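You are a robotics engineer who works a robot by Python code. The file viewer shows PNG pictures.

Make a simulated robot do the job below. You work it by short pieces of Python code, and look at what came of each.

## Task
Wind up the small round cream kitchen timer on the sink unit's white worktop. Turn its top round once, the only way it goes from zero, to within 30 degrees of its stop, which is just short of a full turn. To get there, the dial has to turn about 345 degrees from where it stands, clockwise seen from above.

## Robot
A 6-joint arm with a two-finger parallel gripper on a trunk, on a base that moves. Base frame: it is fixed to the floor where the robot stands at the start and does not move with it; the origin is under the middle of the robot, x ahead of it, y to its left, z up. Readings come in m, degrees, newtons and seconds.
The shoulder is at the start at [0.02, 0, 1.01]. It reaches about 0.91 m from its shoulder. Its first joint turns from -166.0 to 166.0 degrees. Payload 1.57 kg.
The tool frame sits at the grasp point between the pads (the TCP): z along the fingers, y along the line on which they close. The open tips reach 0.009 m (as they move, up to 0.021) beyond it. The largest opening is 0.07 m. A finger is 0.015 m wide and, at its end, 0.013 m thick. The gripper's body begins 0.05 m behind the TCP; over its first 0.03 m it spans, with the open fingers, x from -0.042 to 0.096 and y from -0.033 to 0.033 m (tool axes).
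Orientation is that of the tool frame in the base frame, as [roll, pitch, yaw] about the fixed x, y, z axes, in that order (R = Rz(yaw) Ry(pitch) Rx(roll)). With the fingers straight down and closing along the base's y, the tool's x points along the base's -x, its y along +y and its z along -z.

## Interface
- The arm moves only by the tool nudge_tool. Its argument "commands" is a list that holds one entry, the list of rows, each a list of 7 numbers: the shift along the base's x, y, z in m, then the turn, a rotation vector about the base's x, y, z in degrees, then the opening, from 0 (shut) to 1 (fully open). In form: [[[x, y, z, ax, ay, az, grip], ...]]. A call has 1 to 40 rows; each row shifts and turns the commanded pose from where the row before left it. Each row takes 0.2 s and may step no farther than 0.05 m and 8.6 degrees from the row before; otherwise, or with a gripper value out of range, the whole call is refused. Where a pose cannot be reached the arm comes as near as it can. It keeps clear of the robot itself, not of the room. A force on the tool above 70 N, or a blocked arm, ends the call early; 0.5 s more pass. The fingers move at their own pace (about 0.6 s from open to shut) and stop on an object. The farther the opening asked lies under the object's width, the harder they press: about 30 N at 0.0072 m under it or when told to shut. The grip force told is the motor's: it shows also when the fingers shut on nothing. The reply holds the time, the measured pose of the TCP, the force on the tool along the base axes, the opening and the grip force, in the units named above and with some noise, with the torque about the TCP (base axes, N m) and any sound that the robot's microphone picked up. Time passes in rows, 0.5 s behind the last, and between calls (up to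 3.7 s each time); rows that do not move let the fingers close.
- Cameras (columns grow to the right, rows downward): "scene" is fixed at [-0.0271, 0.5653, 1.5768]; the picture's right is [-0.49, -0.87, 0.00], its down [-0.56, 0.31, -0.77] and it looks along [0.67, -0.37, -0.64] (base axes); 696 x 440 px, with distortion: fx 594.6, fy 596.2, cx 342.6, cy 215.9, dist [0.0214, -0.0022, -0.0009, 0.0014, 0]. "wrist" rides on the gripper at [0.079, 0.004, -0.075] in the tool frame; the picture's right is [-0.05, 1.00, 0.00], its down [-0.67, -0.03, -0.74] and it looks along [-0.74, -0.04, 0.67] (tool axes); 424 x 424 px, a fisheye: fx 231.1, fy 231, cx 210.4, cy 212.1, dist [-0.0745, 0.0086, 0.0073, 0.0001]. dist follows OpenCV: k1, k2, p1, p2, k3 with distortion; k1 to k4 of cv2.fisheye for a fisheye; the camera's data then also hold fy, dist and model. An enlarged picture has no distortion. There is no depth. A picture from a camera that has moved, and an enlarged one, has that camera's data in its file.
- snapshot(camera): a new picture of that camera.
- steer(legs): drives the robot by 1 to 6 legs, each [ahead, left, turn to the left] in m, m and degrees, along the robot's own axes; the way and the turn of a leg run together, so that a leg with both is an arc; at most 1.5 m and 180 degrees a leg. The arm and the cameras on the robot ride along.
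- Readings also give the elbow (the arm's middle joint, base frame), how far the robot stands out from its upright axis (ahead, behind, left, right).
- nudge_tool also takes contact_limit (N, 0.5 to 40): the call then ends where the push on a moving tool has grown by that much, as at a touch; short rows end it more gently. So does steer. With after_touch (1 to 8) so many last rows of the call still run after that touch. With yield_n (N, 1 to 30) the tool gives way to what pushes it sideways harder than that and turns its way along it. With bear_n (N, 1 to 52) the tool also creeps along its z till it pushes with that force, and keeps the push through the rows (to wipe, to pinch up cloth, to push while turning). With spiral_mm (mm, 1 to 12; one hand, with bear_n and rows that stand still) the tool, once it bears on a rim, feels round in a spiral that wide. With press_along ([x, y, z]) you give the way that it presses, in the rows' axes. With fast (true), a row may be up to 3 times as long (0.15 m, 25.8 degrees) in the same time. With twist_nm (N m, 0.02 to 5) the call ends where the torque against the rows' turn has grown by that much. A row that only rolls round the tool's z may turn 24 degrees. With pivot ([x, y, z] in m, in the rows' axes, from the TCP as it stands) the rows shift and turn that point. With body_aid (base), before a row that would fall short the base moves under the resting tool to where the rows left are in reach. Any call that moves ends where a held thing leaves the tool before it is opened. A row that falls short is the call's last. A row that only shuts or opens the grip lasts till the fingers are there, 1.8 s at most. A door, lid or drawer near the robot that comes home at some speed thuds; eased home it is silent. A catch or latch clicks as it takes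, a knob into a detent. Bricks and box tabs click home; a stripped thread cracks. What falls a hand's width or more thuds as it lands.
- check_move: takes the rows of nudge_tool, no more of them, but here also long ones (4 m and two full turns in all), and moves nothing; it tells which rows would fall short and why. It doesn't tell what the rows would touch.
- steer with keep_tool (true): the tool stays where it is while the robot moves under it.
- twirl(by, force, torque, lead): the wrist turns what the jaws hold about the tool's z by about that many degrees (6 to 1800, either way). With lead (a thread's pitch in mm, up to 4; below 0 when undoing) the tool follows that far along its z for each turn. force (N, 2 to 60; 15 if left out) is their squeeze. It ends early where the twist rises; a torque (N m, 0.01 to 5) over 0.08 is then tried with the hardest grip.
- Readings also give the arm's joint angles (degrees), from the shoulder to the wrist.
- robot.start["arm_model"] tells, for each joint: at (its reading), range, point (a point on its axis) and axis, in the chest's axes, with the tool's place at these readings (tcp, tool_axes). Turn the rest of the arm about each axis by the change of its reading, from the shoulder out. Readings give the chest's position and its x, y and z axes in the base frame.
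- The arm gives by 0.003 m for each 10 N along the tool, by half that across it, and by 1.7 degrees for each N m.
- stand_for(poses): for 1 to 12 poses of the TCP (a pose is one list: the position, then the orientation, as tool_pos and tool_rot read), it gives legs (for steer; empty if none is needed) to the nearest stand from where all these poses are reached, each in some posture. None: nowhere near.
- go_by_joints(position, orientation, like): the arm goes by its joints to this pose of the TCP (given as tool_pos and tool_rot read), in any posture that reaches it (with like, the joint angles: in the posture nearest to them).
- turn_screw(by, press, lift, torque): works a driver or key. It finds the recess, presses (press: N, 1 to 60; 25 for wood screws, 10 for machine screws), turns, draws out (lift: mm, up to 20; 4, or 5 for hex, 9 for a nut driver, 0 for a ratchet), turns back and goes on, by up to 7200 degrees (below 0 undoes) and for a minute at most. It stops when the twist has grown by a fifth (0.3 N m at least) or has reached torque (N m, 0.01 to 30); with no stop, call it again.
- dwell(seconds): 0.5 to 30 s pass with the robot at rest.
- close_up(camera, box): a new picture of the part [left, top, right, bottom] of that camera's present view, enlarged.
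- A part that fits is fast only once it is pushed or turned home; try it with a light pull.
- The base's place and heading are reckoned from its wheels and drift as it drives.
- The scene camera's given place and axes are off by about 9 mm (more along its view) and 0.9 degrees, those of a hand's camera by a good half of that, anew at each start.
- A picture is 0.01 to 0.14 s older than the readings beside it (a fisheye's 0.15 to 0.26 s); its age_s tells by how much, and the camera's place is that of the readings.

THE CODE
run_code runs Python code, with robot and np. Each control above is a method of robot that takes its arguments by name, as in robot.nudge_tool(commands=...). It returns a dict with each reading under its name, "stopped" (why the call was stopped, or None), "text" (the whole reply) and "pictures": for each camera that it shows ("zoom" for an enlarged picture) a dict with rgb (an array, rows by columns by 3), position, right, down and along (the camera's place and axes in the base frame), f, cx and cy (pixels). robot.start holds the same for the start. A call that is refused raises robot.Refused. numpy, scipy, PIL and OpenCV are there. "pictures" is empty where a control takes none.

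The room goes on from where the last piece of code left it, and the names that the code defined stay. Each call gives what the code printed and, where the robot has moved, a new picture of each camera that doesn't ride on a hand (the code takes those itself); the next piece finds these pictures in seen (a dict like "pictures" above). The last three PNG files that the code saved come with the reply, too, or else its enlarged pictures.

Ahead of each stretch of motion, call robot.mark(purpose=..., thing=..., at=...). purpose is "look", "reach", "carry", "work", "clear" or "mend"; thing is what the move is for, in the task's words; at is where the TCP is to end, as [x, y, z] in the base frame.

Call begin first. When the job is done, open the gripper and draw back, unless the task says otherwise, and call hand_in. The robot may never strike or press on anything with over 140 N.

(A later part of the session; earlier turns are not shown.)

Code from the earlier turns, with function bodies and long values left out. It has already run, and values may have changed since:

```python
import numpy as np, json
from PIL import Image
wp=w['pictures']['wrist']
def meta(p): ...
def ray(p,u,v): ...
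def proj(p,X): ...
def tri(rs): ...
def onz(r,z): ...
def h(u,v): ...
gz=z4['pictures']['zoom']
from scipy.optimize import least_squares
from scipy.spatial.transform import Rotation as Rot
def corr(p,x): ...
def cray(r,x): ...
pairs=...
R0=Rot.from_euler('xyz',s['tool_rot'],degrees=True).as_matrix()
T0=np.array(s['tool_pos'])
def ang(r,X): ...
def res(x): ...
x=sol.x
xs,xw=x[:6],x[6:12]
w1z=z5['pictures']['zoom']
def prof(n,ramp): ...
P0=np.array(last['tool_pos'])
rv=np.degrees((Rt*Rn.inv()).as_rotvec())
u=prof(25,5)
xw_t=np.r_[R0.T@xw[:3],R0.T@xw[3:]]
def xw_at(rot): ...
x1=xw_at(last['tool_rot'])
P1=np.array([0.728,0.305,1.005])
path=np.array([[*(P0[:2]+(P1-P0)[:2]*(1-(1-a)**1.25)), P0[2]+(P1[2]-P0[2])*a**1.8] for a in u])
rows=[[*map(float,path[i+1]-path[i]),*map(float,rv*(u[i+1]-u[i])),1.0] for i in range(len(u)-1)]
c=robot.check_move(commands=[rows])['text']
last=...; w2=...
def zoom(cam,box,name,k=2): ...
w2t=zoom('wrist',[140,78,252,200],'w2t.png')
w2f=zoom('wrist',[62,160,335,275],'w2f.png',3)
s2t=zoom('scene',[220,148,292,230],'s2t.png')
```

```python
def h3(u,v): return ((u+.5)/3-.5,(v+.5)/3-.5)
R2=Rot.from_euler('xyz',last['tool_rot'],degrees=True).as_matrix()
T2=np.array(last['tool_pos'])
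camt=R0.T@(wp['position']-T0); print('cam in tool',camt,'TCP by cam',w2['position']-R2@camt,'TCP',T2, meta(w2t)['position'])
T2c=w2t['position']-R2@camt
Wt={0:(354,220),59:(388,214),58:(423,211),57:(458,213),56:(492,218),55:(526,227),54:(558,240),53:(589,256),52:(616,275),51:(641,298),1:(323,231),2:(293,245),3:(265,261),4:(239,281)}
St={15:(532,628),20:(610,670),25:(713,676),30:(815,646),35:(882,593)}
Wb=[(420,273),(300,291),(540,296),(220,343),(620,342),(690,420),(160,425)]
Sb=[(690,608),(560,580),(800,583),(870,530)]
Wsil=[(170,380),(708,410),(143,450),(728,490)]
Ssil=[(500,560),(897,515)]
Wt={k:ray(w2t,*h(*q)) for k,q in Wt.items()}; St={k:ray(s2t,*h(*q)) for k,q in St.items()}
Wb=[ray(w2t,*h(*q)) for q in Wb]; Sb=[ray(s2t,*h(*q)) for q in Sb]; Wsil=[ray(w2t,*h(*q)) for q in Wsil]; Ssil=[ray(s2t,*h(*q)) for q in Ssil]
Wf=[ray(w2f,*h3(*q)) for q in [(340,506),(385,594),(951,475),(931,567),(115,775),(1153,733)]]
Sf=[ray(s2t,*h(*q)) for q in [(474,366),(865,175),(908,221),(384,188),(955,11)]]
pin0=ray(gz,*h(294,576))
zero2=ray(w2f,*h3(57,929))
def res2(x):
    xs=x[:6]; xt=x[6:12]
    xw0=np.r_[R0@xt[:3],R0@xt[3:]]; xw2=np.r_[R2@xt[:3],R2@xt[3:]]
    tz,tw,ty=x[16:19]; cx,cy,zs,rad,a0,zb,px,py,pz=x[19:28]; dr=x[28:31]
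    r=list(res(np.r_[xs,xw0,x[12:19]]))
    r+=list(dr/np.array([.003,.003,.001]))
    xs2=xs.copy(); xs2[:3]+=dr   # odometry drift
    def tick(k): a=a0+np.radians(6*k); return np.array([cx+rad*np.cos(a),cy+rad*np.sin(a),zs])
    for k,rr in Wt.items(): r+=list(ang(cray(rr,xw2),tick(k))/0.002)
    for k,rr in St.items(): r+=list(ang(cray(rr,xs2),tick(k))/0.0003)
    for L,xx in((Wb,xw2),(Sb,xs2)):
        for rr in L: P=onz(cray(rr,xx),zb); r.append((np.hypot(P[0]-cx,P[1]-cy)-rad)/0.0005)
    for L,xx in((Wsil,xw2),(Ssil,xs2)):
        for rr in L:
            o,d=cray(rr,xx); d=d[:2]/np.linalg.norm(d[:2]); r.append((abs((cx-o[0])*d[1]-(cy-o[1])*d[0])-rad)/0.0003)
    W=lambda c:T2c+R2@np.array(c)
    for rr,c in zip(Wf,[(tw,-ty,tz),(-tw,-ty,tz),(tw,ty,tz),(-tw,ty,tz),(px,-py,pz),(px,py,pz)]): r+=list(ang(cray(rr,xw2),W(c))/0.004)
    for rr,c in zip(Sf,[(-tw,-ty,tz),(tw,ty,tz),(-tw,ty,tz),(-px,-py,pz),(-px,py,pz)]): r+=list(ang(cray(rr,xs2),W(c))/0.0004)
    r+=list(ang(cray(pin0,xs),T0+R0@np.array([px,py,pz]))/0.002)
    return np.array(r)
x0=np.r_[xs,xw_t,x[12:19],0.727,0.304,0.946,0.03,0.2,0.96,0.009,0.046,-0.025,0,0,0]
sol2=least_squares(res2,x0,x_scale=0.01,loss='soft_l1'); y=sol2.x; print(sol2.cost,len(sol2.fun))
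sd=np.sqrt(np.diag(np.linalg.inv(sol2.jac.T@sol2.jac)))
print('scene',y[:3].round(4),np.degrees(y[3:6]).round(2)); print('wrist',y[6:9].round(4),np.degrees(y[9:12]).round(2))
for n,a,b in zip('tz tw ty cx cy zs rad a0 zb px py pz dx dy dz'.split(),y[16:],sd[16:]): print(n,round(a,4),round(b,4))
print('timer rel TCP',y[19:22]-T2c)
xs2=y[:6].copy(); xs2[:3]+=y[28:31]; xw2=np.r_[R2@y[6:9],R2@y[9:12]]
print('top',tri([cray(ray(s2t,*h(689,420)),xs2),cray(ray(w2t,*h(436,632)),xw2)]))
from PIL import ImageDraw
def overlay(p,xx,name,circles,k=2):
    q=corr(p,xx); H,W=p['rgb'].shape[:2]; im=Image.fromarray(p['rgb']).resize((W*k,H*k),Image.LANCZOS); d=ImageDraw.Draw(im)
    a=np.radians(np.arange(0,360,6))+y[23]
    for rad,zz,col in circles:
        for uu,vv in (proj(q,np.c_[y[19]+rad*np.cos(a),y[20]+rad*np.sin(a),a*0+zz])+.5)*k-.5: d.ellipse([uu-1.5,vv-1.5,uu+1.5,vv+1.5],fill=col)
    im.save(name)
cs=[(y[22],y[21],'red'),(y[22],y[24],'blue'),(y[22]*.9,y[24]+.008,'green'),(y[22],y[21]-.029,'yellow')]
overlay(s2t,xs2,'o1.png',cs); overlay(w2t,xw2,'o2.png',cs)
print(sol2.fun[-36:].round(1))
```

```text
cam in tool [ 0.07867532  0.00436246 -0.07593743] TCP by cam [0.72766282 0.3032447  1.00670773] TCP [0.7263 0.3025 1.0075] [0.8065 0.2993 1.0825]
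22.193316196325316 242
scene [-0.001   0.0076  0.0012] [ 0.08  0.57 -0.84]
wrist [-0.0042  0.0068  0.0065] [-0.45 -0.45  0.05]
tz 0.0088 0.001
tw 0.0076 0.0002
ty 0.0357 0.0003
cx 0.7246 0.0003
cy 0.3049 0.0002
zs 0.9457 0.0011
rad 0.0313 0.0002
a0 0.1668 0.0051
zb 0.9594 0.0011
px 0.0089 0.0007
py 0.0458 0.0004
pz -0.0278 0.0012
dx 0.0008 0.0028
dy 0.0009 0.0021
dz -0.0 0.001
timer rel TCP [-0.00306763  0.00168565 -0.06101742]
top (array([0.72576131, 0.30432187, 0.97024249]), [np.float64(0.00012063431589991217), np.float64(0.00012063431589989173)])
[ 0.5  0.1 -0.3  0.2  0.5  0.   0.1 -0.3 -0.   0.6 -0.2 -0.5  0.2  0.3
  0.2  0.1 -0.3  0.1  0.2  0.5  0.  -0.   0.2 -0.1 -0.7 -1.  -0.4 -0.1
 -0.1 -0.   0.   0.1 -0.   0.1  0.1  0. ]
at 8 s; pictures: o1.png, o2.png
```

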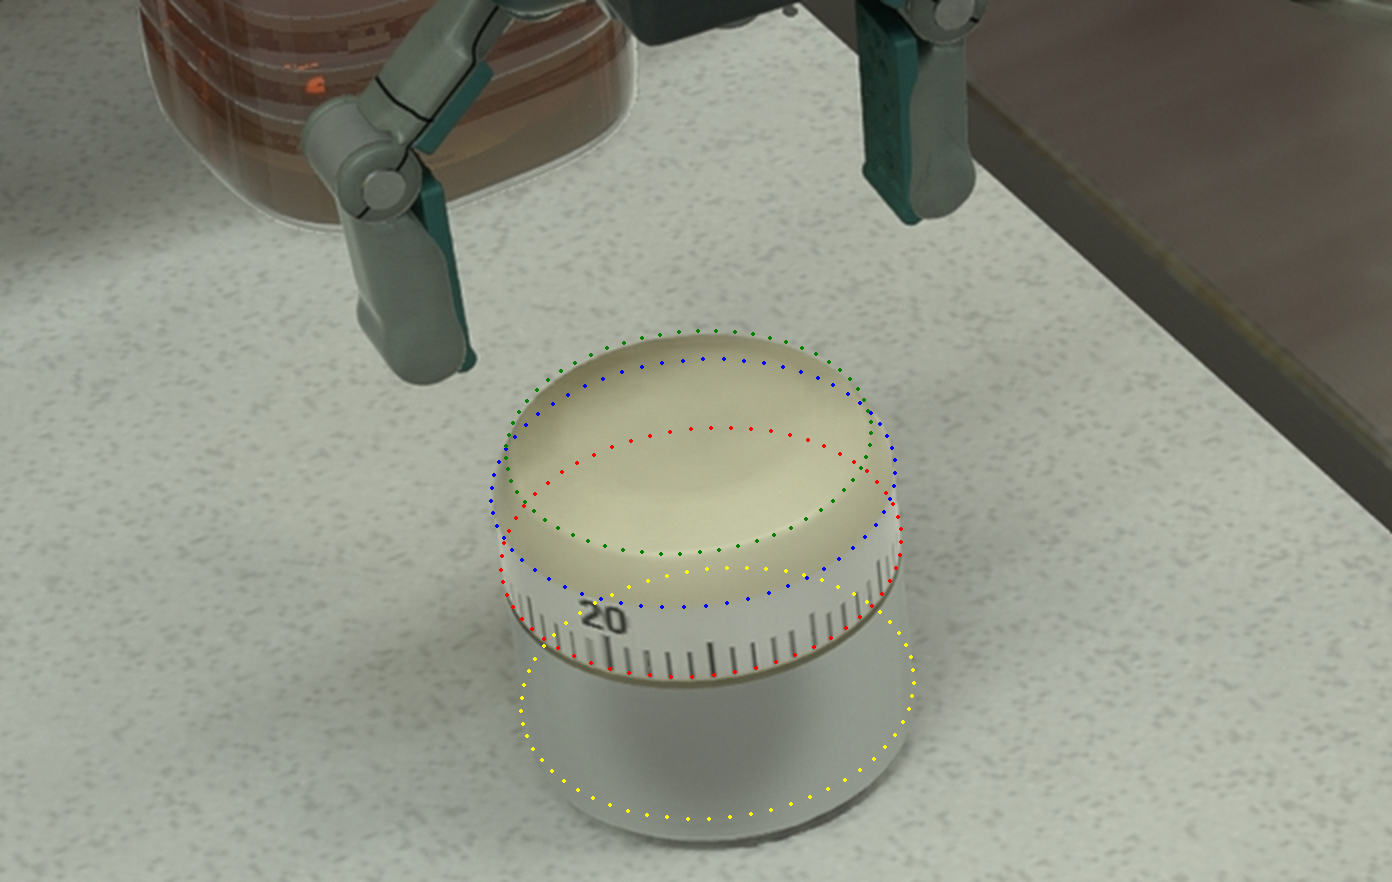

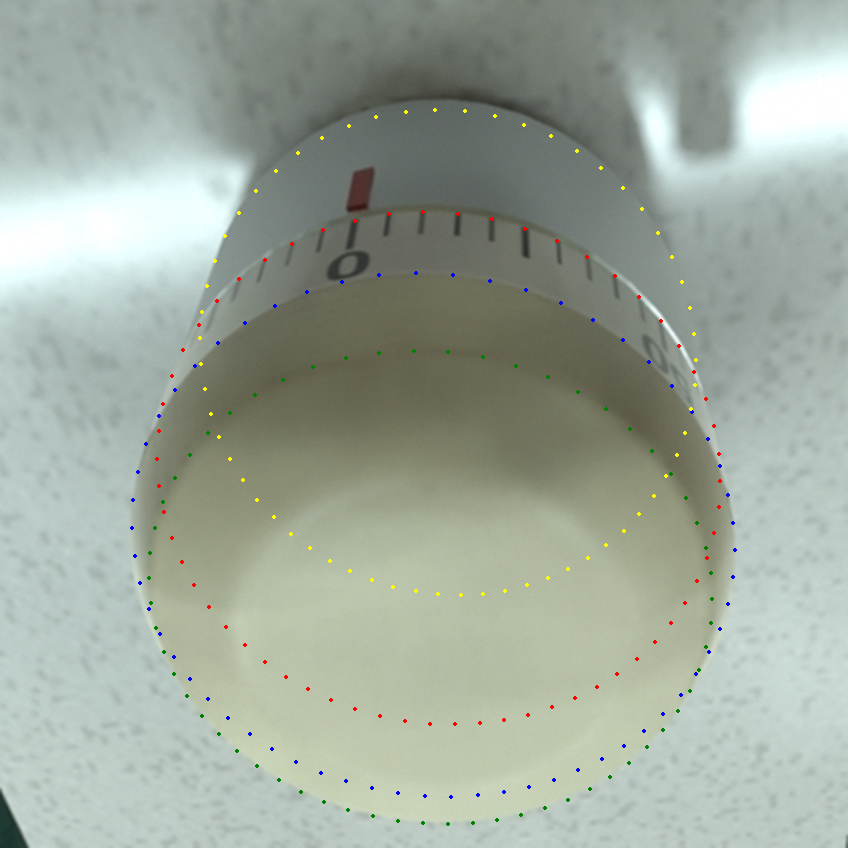

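```python
d=np.array([-0.003,0.0017,-0.0445])
u=prof(7,3)
path=np.array([[*(d[:2]*min(1,a*2.2)),d[2]*a] for a in u])
rows=[[*map(float,path[i+1]-path[i]),0,0,0,1.0] for i in range(len(u)-1)]
robot.mark(purpose='reach',thing='kitchen timer',at=[0.7246,0.3049,0.962])
r=robot.nudge_tool(commands=[rows]); last=r; print(r['text'])
w3t=zoom('wrist',[100,100,300,260],'w3t.png')
s3t=zoom('scene',[220,148,292,230],'s3t.png')
print(meta(w3t), w3t['position']-w2t['position'])
overlay(w3t,xw2,'o2.png',cs)
```

```text
clock: 9.7
tool_pos: [0.7232, 0.3058, 0.9622]
tool_rot: [-179.9, 0.1, 0.4]
contact_force: [0.8, 0.1, -1.1]
ft_torque: [0.05, -0.02, 0.01]
grip_width: 0.0697
gripper_force: 0.1
joint angles: [-5.4, 52.6, 0.0, 50.5, 0.1, 76.8, -168.8]
elbow: [0.3738, 0.2322, 1.2002]
joints allow a turn about the tool's z of: [340.0, 0.0]
robot x, y, heading: [0.0468, 0.1681, 6.2]
stands out: [0.794, 0.373, 0.325, 0.326]
chest position: [0.0498, 0.1692, 1.0086]
chest axes: [[0.9943, 0.1069, -0.0019], [-0.1069, 0.9943, -0.001], [0.0018, 0.0012, 1.0]]
{'position': array([0.8033, 0.302 , 1.0379]), 'right': array([-0.0487, -0.9988, -0.001 ]), 'down': array([-0.6665,  0.0318,  0.7448]), 'along': array([-0.7439,  0.037 , -0.6672]), 'f': 399.6, 'cx': 238.4, 'cy': 286.2, 'age_s': 0.183} [-0.0032  0.0027 -0.0446]
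at 10 s; pictures: scene, w3t.png, s3t.png, o2.png
```

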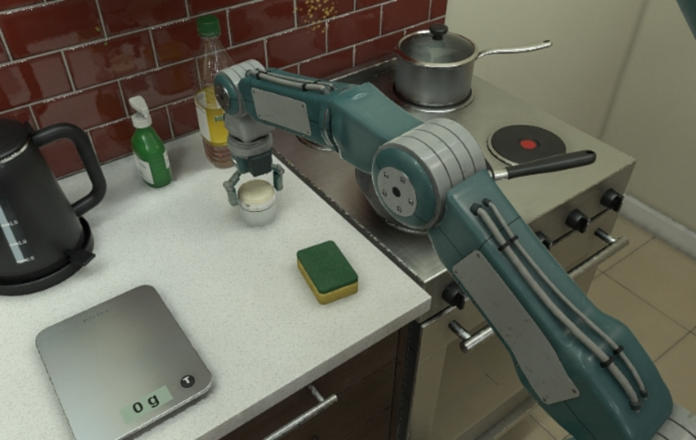

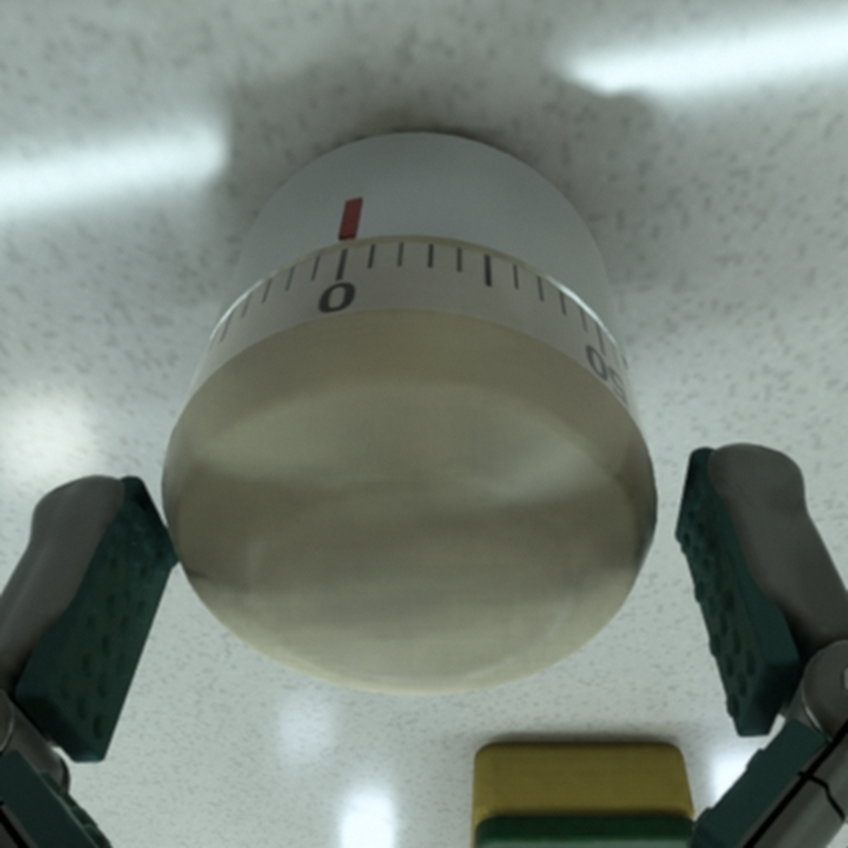

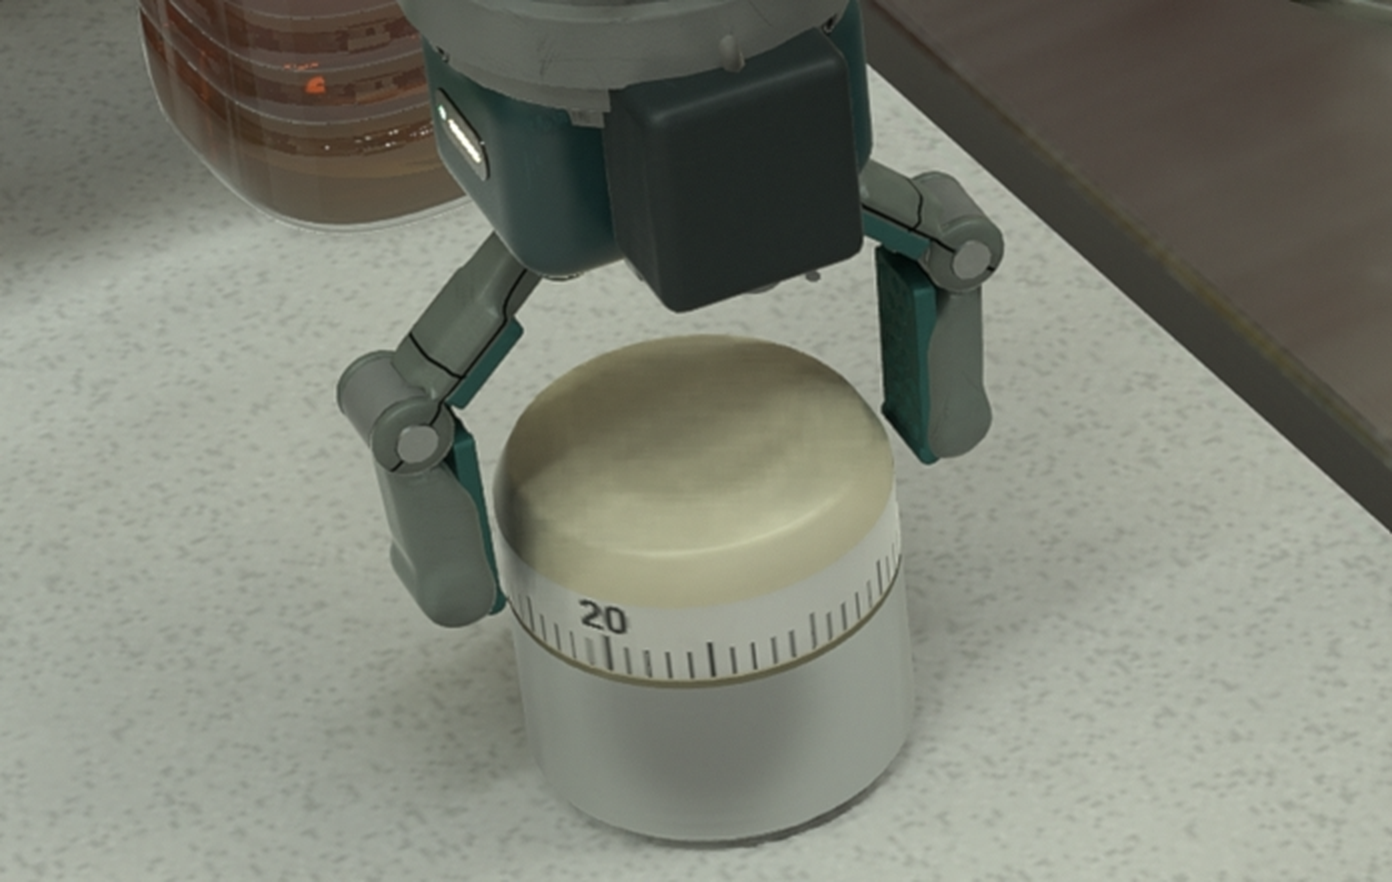

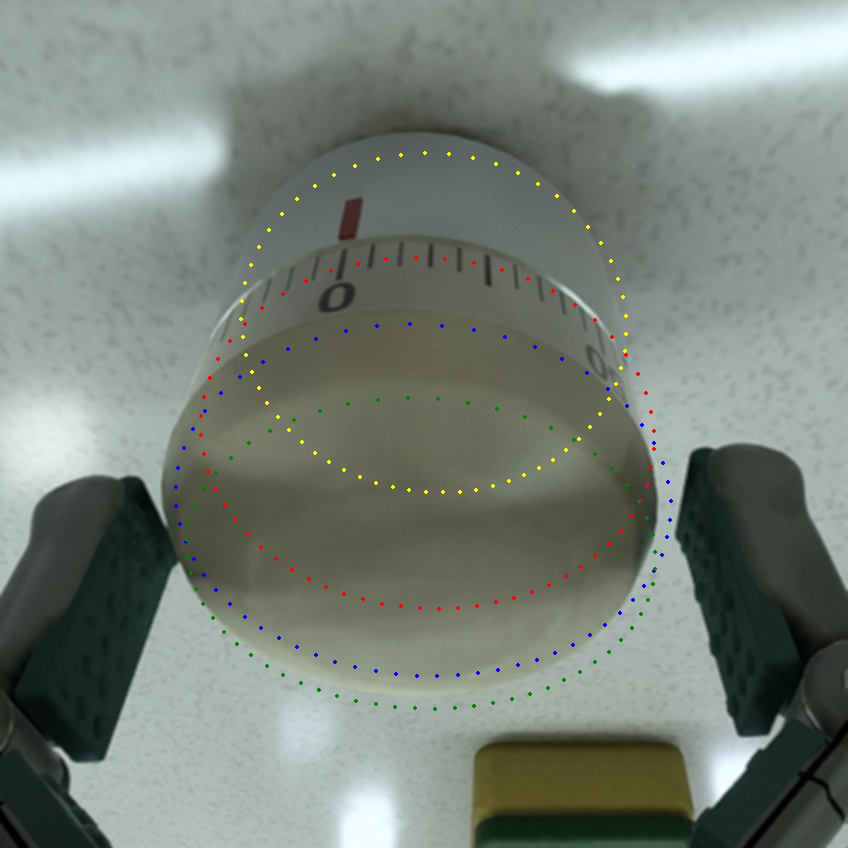

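```python
Wt3={0:(345,250),59:(373,245),58:(402,243),57:(431,244),56:(460,248),55:(488,255),54:(515,265),53:(540,277),52:(562,292),51:(582,309),1:(319,258),2:(294,268),3:(271,281),4:(251,296)}
Wt3={k:ray(w3t,*h(*q)) for k,q in Wt3.items()}
Wb3=[ray(w3t,*h(*q)) for q in [(410,309),(300,324),(520,329),(230,360),(590,372)]]
Sf3=[ray(s3t,*h(*q)) for q in [(418,443),(972,261),(925,462),(884,414)]]
def res3(v):
    dd=v[:3]; xx=xw2.copy(); xx[:3]+=dd; xx[3:]+=v[3:]
    tz,tw,ty=y[16:19]; cx,cy,zs,rad,a0,zb,px,py,pz=y[19:28]; r=list(v[3:]/np.radians(.2))
    def tick(k): a=a0+np.radians(6*k); return np.array([cx+rad*np.cos(a),cy+rad*np.sin(a),zs])
    for k,rr in Wt3.items(): r+=list(ang(cray(rr,xx),tick(k))/0.003)
    for rr in Wb3: P=onz(cray(rr,xx),zb); r.append((np.hypot(P[0]-cx,P[1]-cy)-rad)/0.0005)
    R3=Rot.from_rotvec(v[3:]).as_matrix()@R2
    T=w3t['position']+dd-R3@camt
    for rr,c in zip(Sf3,[(-px,-py,pz),(-px,py,pz),(-tw,ty,tz),(tw,ty,tz)]): r+=list(ang(cray(rr,xs2),T+R3@np.array(c))/0.0003)
    res3.T=T
    return np.array(r)
s3=least_squares(res3,np.zeros(6),x_scale=.001); res3(s3.x); print(s3.cost,s3.x[:3].round(4),np.degrees(s3.x[3:]).round(2),'timer rel TCP',(y[19:22]-res3.T).round(4))
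print(s3.fun[-12:].round(1))
xx=xw2+s3.x; overlay(w3t,xx,'o2.png',cs)
```

```text
9.089217157564267 [-0.001  -0.0013  0.0014] [-0.16  0.   -0.23] timer rel TCP [ 0.0011  0.0001 -0.0178]
[ 0.4  0.1  0.4  1.1 -0.1  1.4  0.8 -1.   1.4  1.3  0.3  1.5]
at 10 s; pictures: o2.png
```

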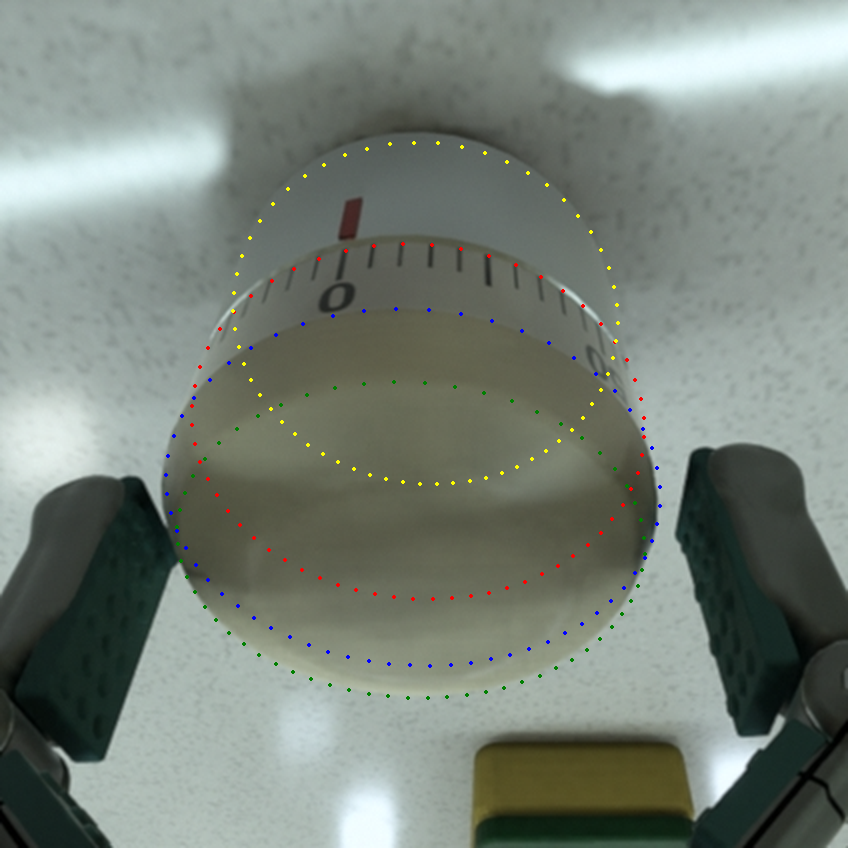

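```python
G=0.73
r=robot.nudge_tool(commands=[[[0.001,0.0003,-0.001,0,0,0,0.95],[0,0,0,0,0,0,G]]]); last=r; print(r['text'])
w4t=zoom('wrist',[100,100,300,260],'w4t.png')
s4t=zoom('scene',[220,148,292,230],'s4t.png')
```

```text
clock: 10.4
tool_pos: [0.7236, 0.3059, 0.9621]
tool_rot: [180.0, 0.1, 0.4]
contact_force: [-1.0, -0.2, 1.9]
ft_torque: [0.04, 0.02, 0.01]
grip_width: 0.0613
gripper_force: 29.7
joint angles: [-5.4, 52.7, 0.0, 50.2, 0.1, 77.0, -168.7]
elbow: [0.3729, 0.2307, 1.2002]
joints allow a turn about the tool's z of: [340.0, 0.0]
robot x, y, heading: [0.0469, 0.1681, 6.2]
stands out: [0.795, 0.373, 0.325, 0.326]
chest position: [0.0498, 0.1691, 1.0086]
chest axes: [[0.9943, 0.1069, -0.0018], [-0.1069, 0.9943, -0.0009], [0.0017, 0.0011, 1.0]]
at 10 s; pictures: scene, w4t.png, s4t.png
```

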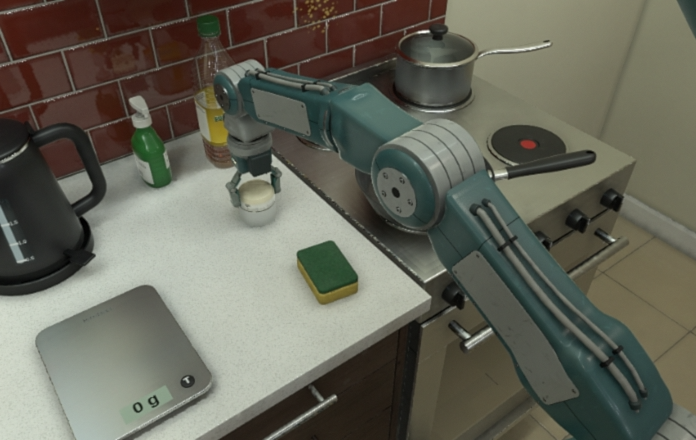

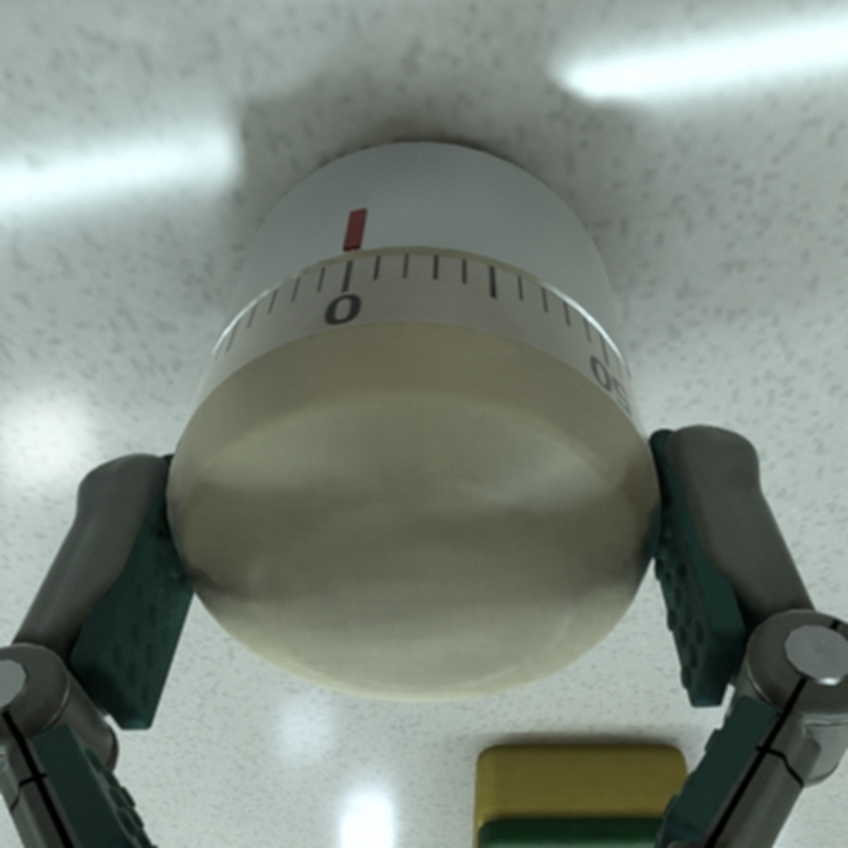

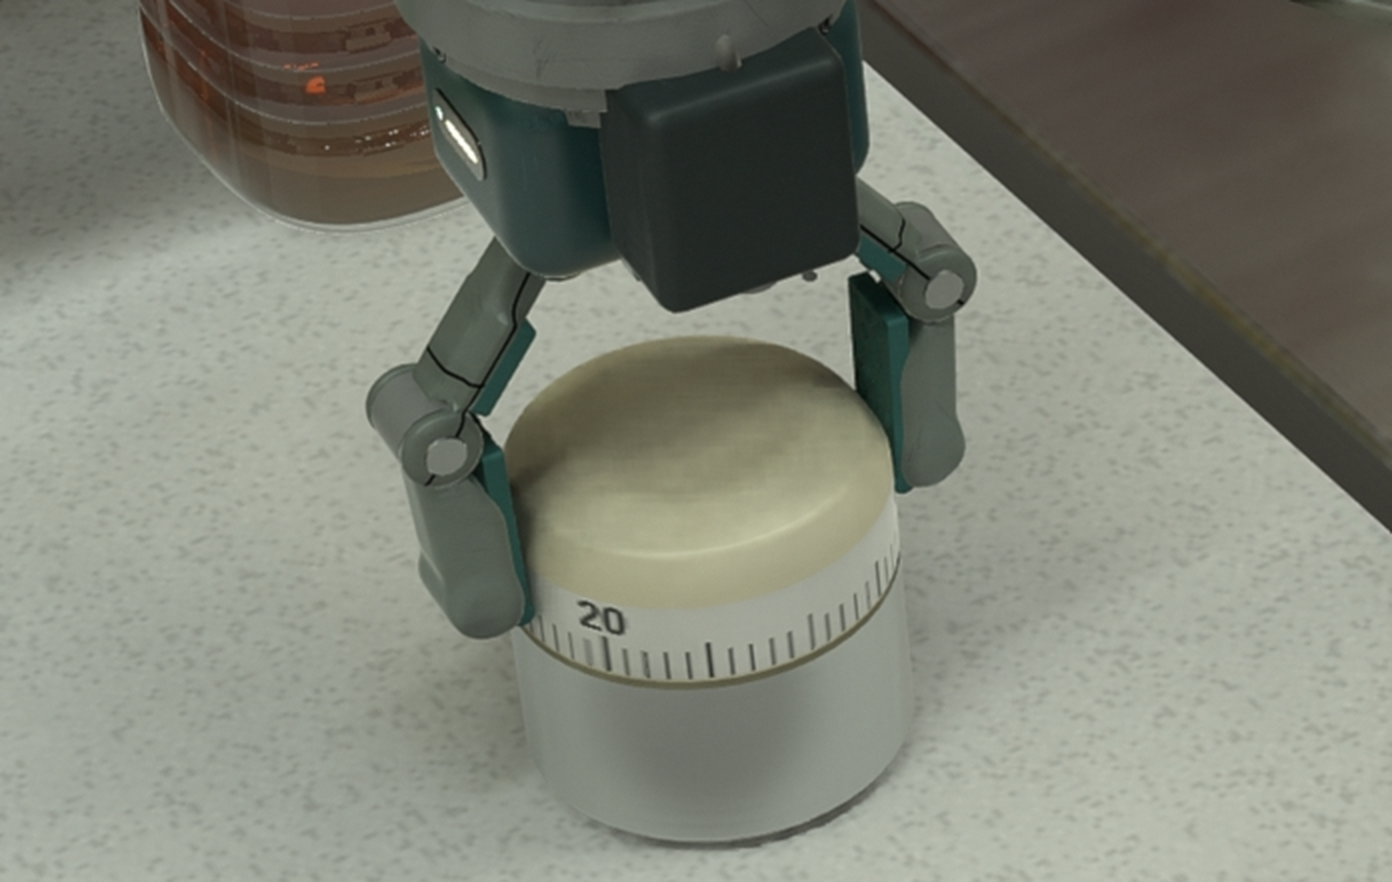

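```python
robot.mark(purpose='work',thing="kitchen timer's top",at=[0.7236,0.3059,0.961])
rows=[[0,0,0,0,0,0,G]]*4+[[0,0,0,0,0,-a,G] for a in (4,8,10,9,5)]
r=robot.nudge_tool(commands=[rows],bear_n=12,twist_nm=0.4); last=r; print(r['text'])
w5t=zoom('wrist',[100,100,300,260],'w5t.png')
s5t=zoom('scene',[220,148,292,230],'s5t.png')
```

```text
clock: 12.6
tool_pos: [0.7249, 0.3054, 0.962]
tool_rot: [-179.9, 0.0, -35.3]
contact_force: [-4.5, -0.7, 13.0]
ft_torque: [-0.03, 0.12, 0.05]
grip_width: 0.0613
gripper_force: 29.5
joint angles: [-5.5, 53.0, 0.0, 49.8, 0.1, 77.1, -133.1]
elbow: [0.3732, 0.2336, 1.1984]
joints allow a turn about the tool's z of: [300.0, -40.0]
robot x, y, heading: [0.0468, 0.1681, 6.2]
stands out: [0.772, 0.373, 0.325, 0.326]
chest position: [0.0485, 0.1686, 1.0087]
chest axes: [[0.9943, 0.1069, -0.0009], [-0.1069, 0.9943, -0.0008], [0.0008, 0.0009, 1.0]]
at 13 s; pictures: scene, w5t.png, s5t.png
```

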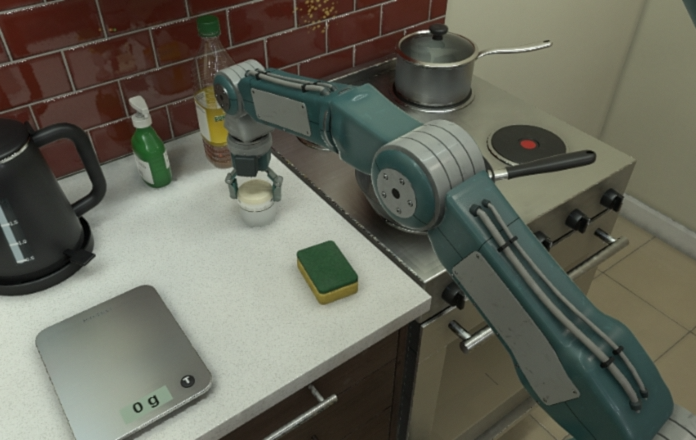

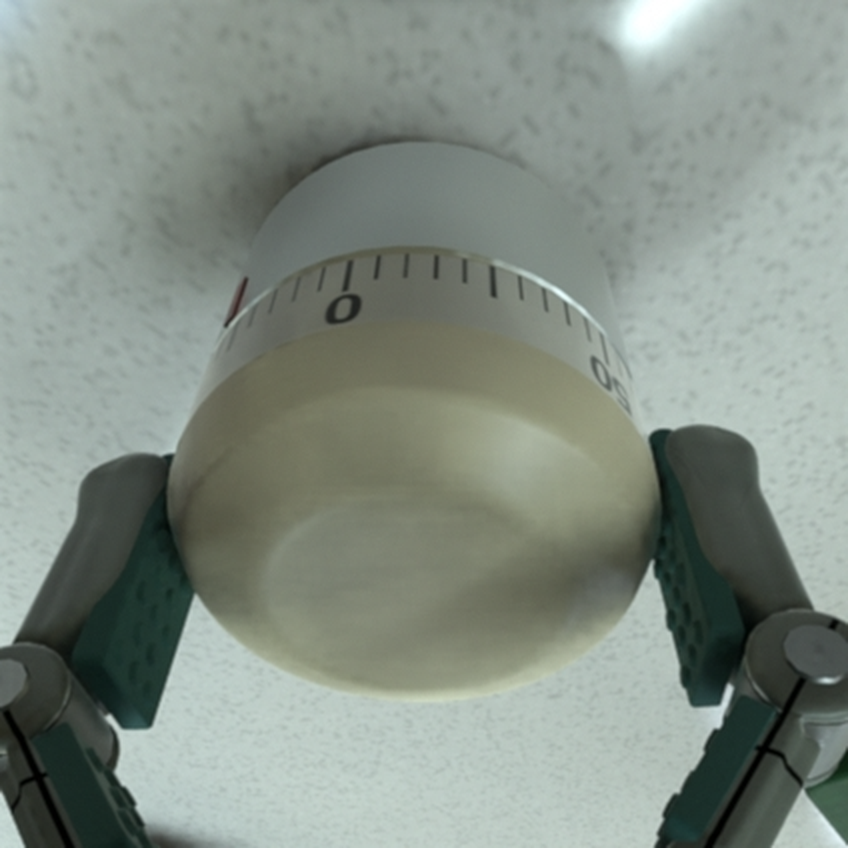

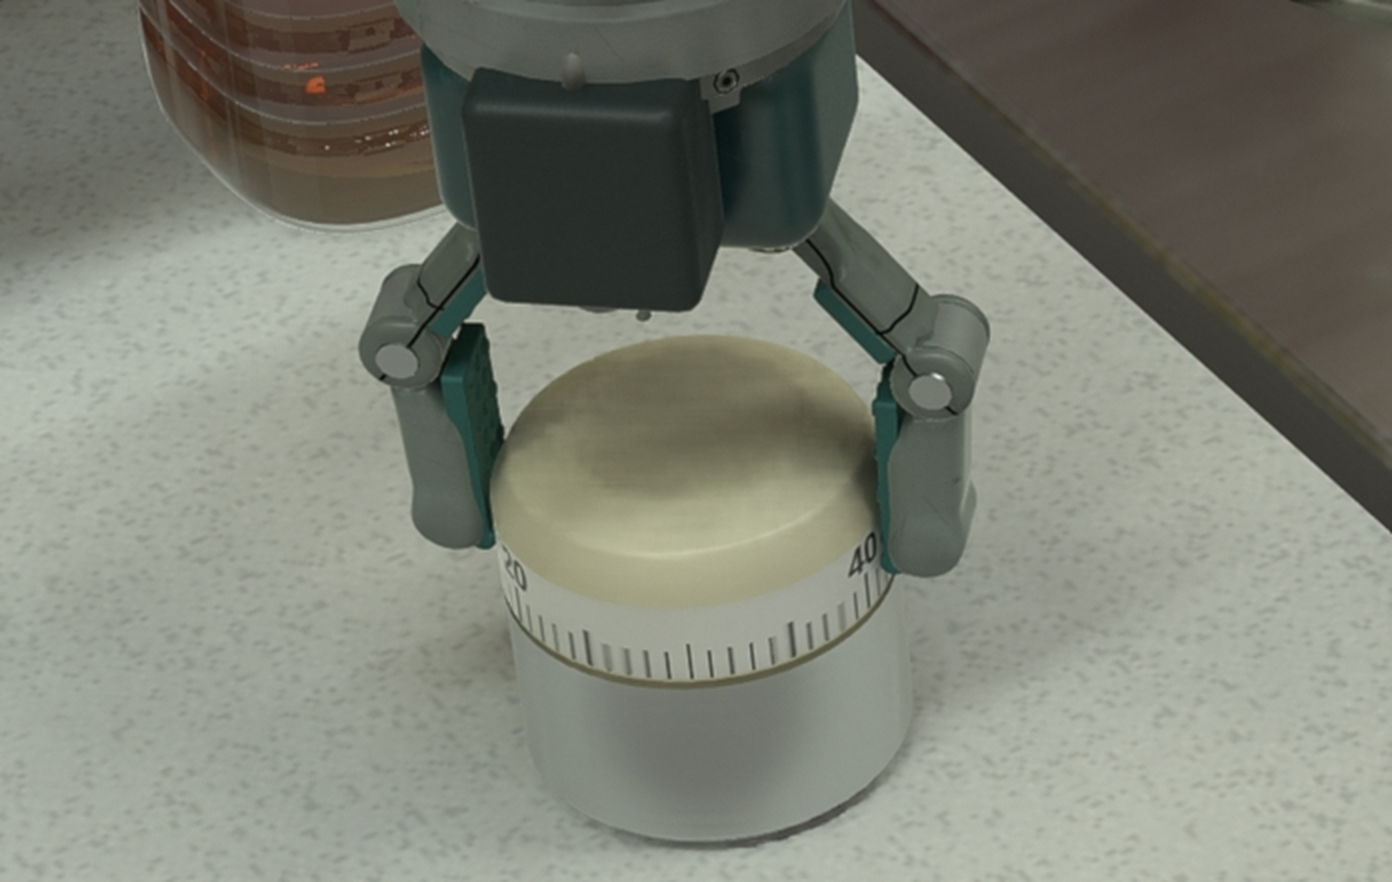

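```python
u=prof(24,4.5); da=np.diff(u)*299; print(da.round(1))
rows=[[0,0,0,0,0,-float(a),G] for a in da]
rows[0][0]=-0.0005
r=robot.nudge_tool(commands=[rows],bear_n=12,twist_nm=0.2); last=r; print(r['text'])
w6t=zoom('wrist',[100,100,300,260],'w6t.png')
s6t=zoom('scene',[220,148,292,230],'s6t.png')
```

```text
[ 1.7  6.1 10.7 13.8 14.6 14.6 14.6 14.6 14.6 14.6 14.6 14.6 14.6 14.6
 14.6 14.6 14.6 14.6 14.6 14.6 13.8 10.7  6.1  1.7]
clock: 17.9
tool_pos: [0.7245, 0.3053, 0.962]
tool_rot: [-180.0, -0.1, 25.4]
contact_force: [3.1, 1.3, 9.6]
ft_torque: [0.03, 0.1, 0.02]
grip_width: 0.0613
gripper_force: 28.9
joint angles: [-5.5, 52.8, 0.0, 50.2, 0.1, 76.8, 166.1]
elbow: [0.3745, 0.2337, 1.2006]
joints allow a turn about the tool's z of: [0.0, -330.0]
robot x, y, heading: [0.0468, 0.1681, 6.2]
stands out: [0.792, 0.373, 0.325, 0.326]
chest position: [0.0488, 0.1686, 1.0087]
chest axes: [[0.9943, 0.1069, -0.0013], [-0.1069, 0.9943, -0.0008], [0.0012, 0.0009, 1.0]]
at 18 s; pictures: scene, w6t.png, s6t.png
```

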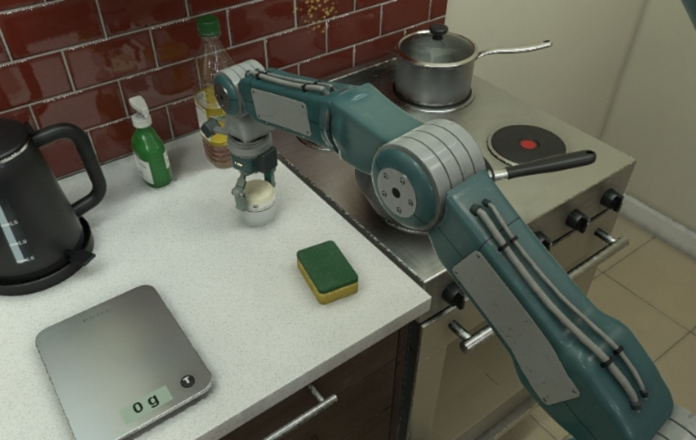

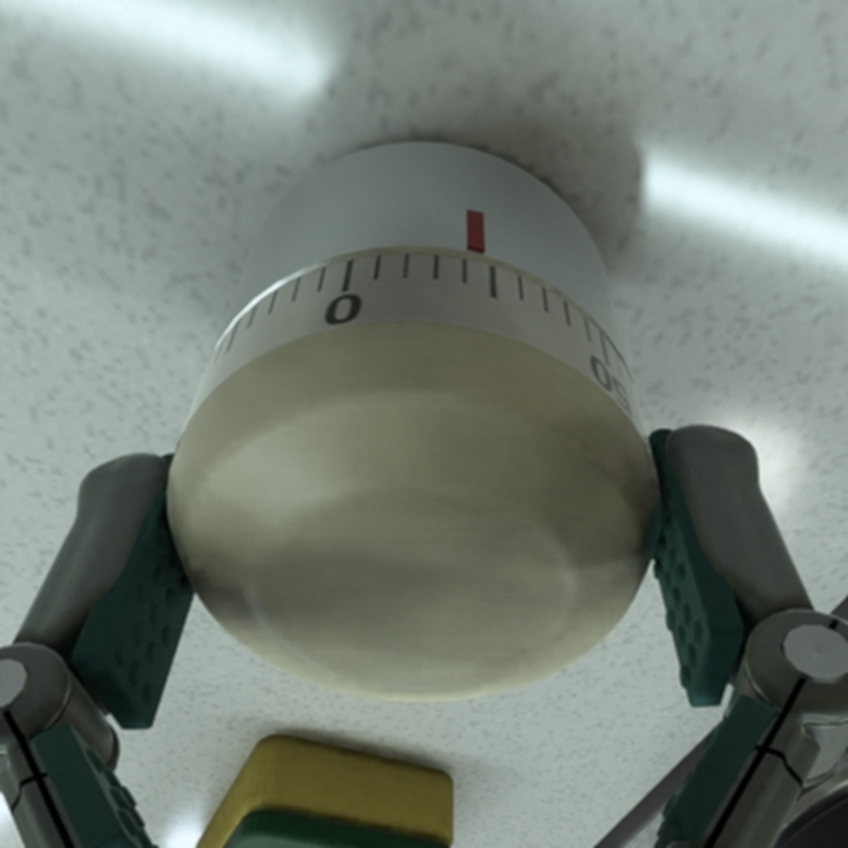

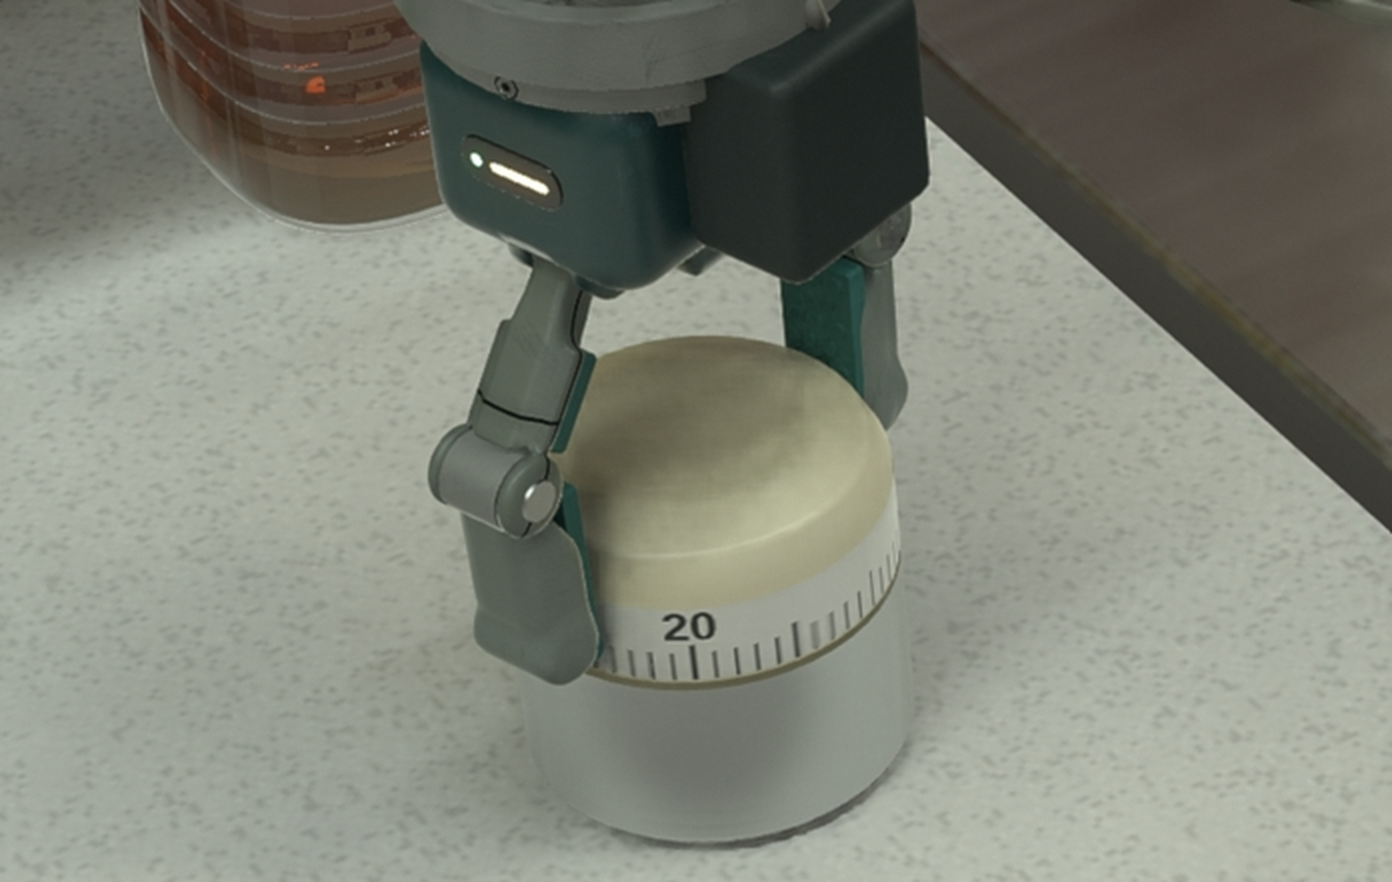

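```python
u=prof(10,3.5)
path=np.array([[-0.09*max(0,(a-.3)/.7)**1.8,-0.018*max(0,(a-.3)/.7)**1.8,0.14*a] for a in u])
rows=[[0,0,0.002,0,0,0,G],[0,0,0,0,0,0,1.0]]+[[*map(float,path[i+1]-path[i]),0,0,0,1.0] for i in range(len(u)-1)]
c=robot.check_move(commands=[rows])['text']; print(c)
if c.startswith('every'):
    robot.mark(purpose='clear',thing='kitchen timer',at=[0.6345,0.287,1.102])
    r=robot.nudge_tool(commands=[rows]); last=r; print(r['text'])
    s7t=zoom('scene',[220,148,292,230],'s7t.png')
    w7=robot.snapshot(camera='wrist')['pictures']['wrist']
    Image.fromarray(w7['rgb']).resize((848,848),Image.LANCZOS).save('w7.png')
```

```text
every row is in reach
clock: 21.5
tool_pos: [0.6339, 0.2869, 1.0977]
tool_rot: [-180.0, 0.0, 25.3]
contact_force: [-0.1, -0.2, -0.5]
ft_torque: [0.03, 0.02, 0.02]
grip_width: 0.07
gripper_force: 0.0
joint angles: [-5.5, 30.6, 0.0, 67.3, 0.0, 82.0, 166.2]
elbow: [0.2801, 0.2146, 1.3015]
joints allow a turn about the tool's z of: [0.0, -330.0]
robot x, y, heading: [0.0468, 0.1681, 6.2]
stands out: [0.701, 0.373, 0.325, 0.326]
chest position: [0.0489, 0.1688, 1.0087]
chest axes: [[0.9943, 0.1069, -0.0015], [-0.1069, 0.9943, -0.0009], [0.0014, 0.0011, 1.0]]
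at 22 s; pictures: scene, s7t.png, w7.png
```

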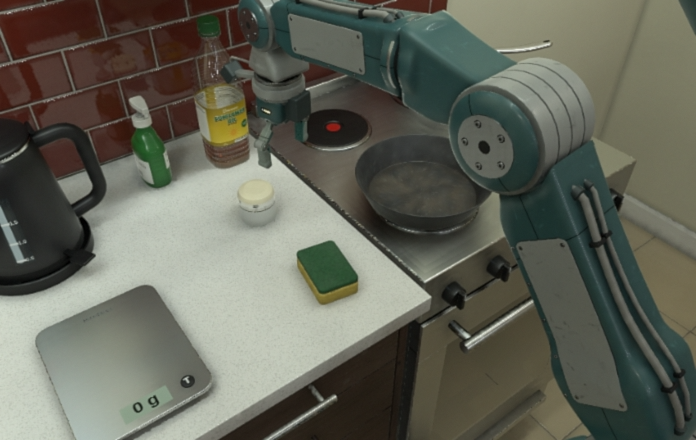

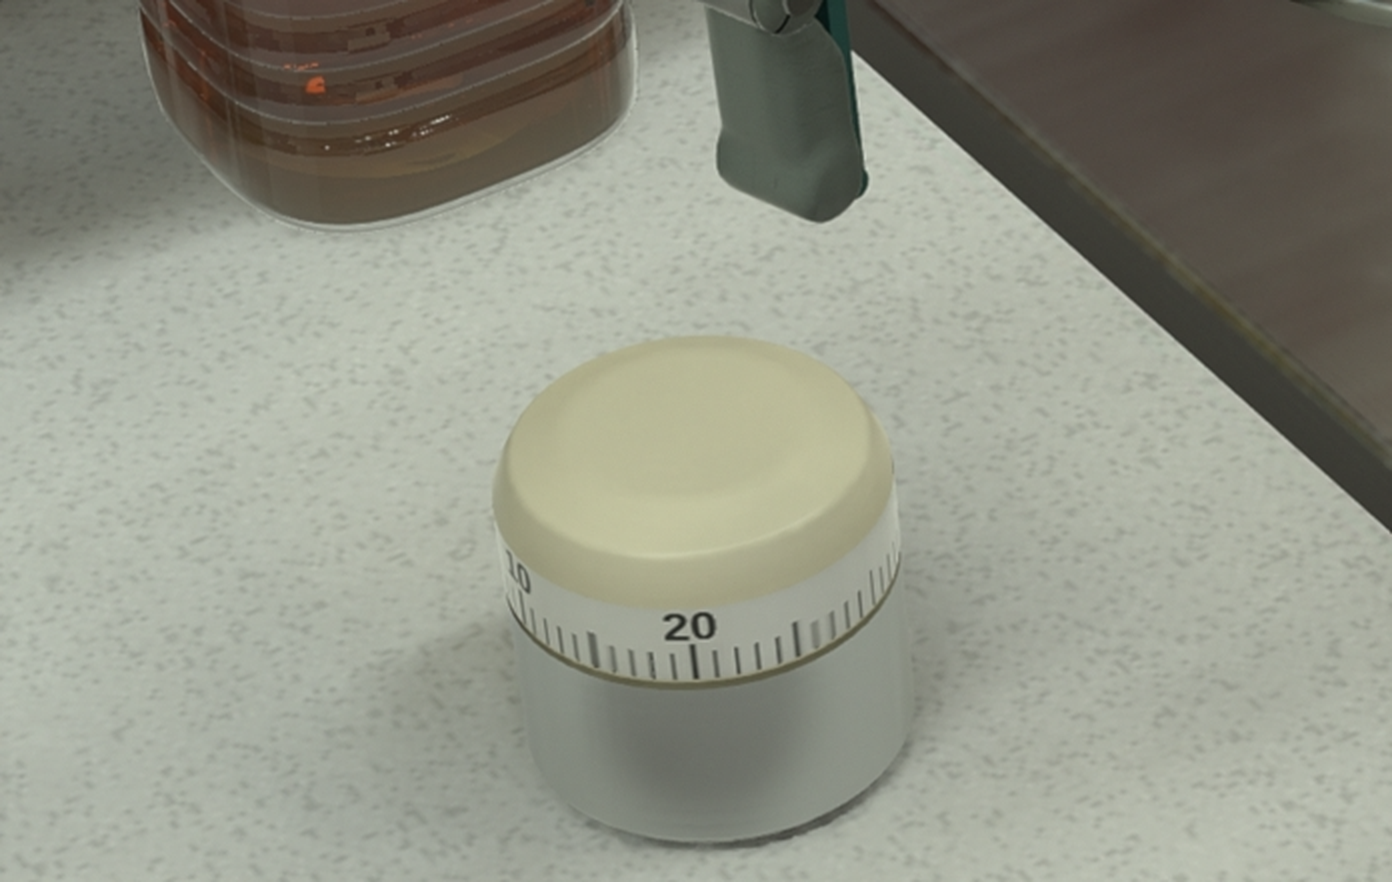

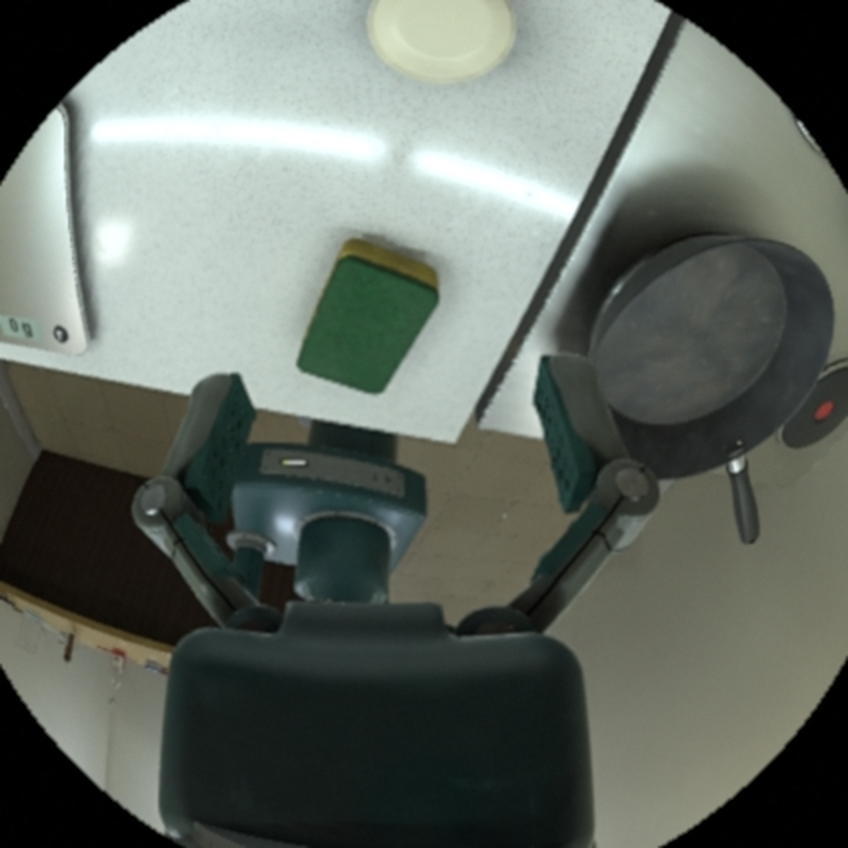

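Request:
hand_in()

```text
Handed in.
```

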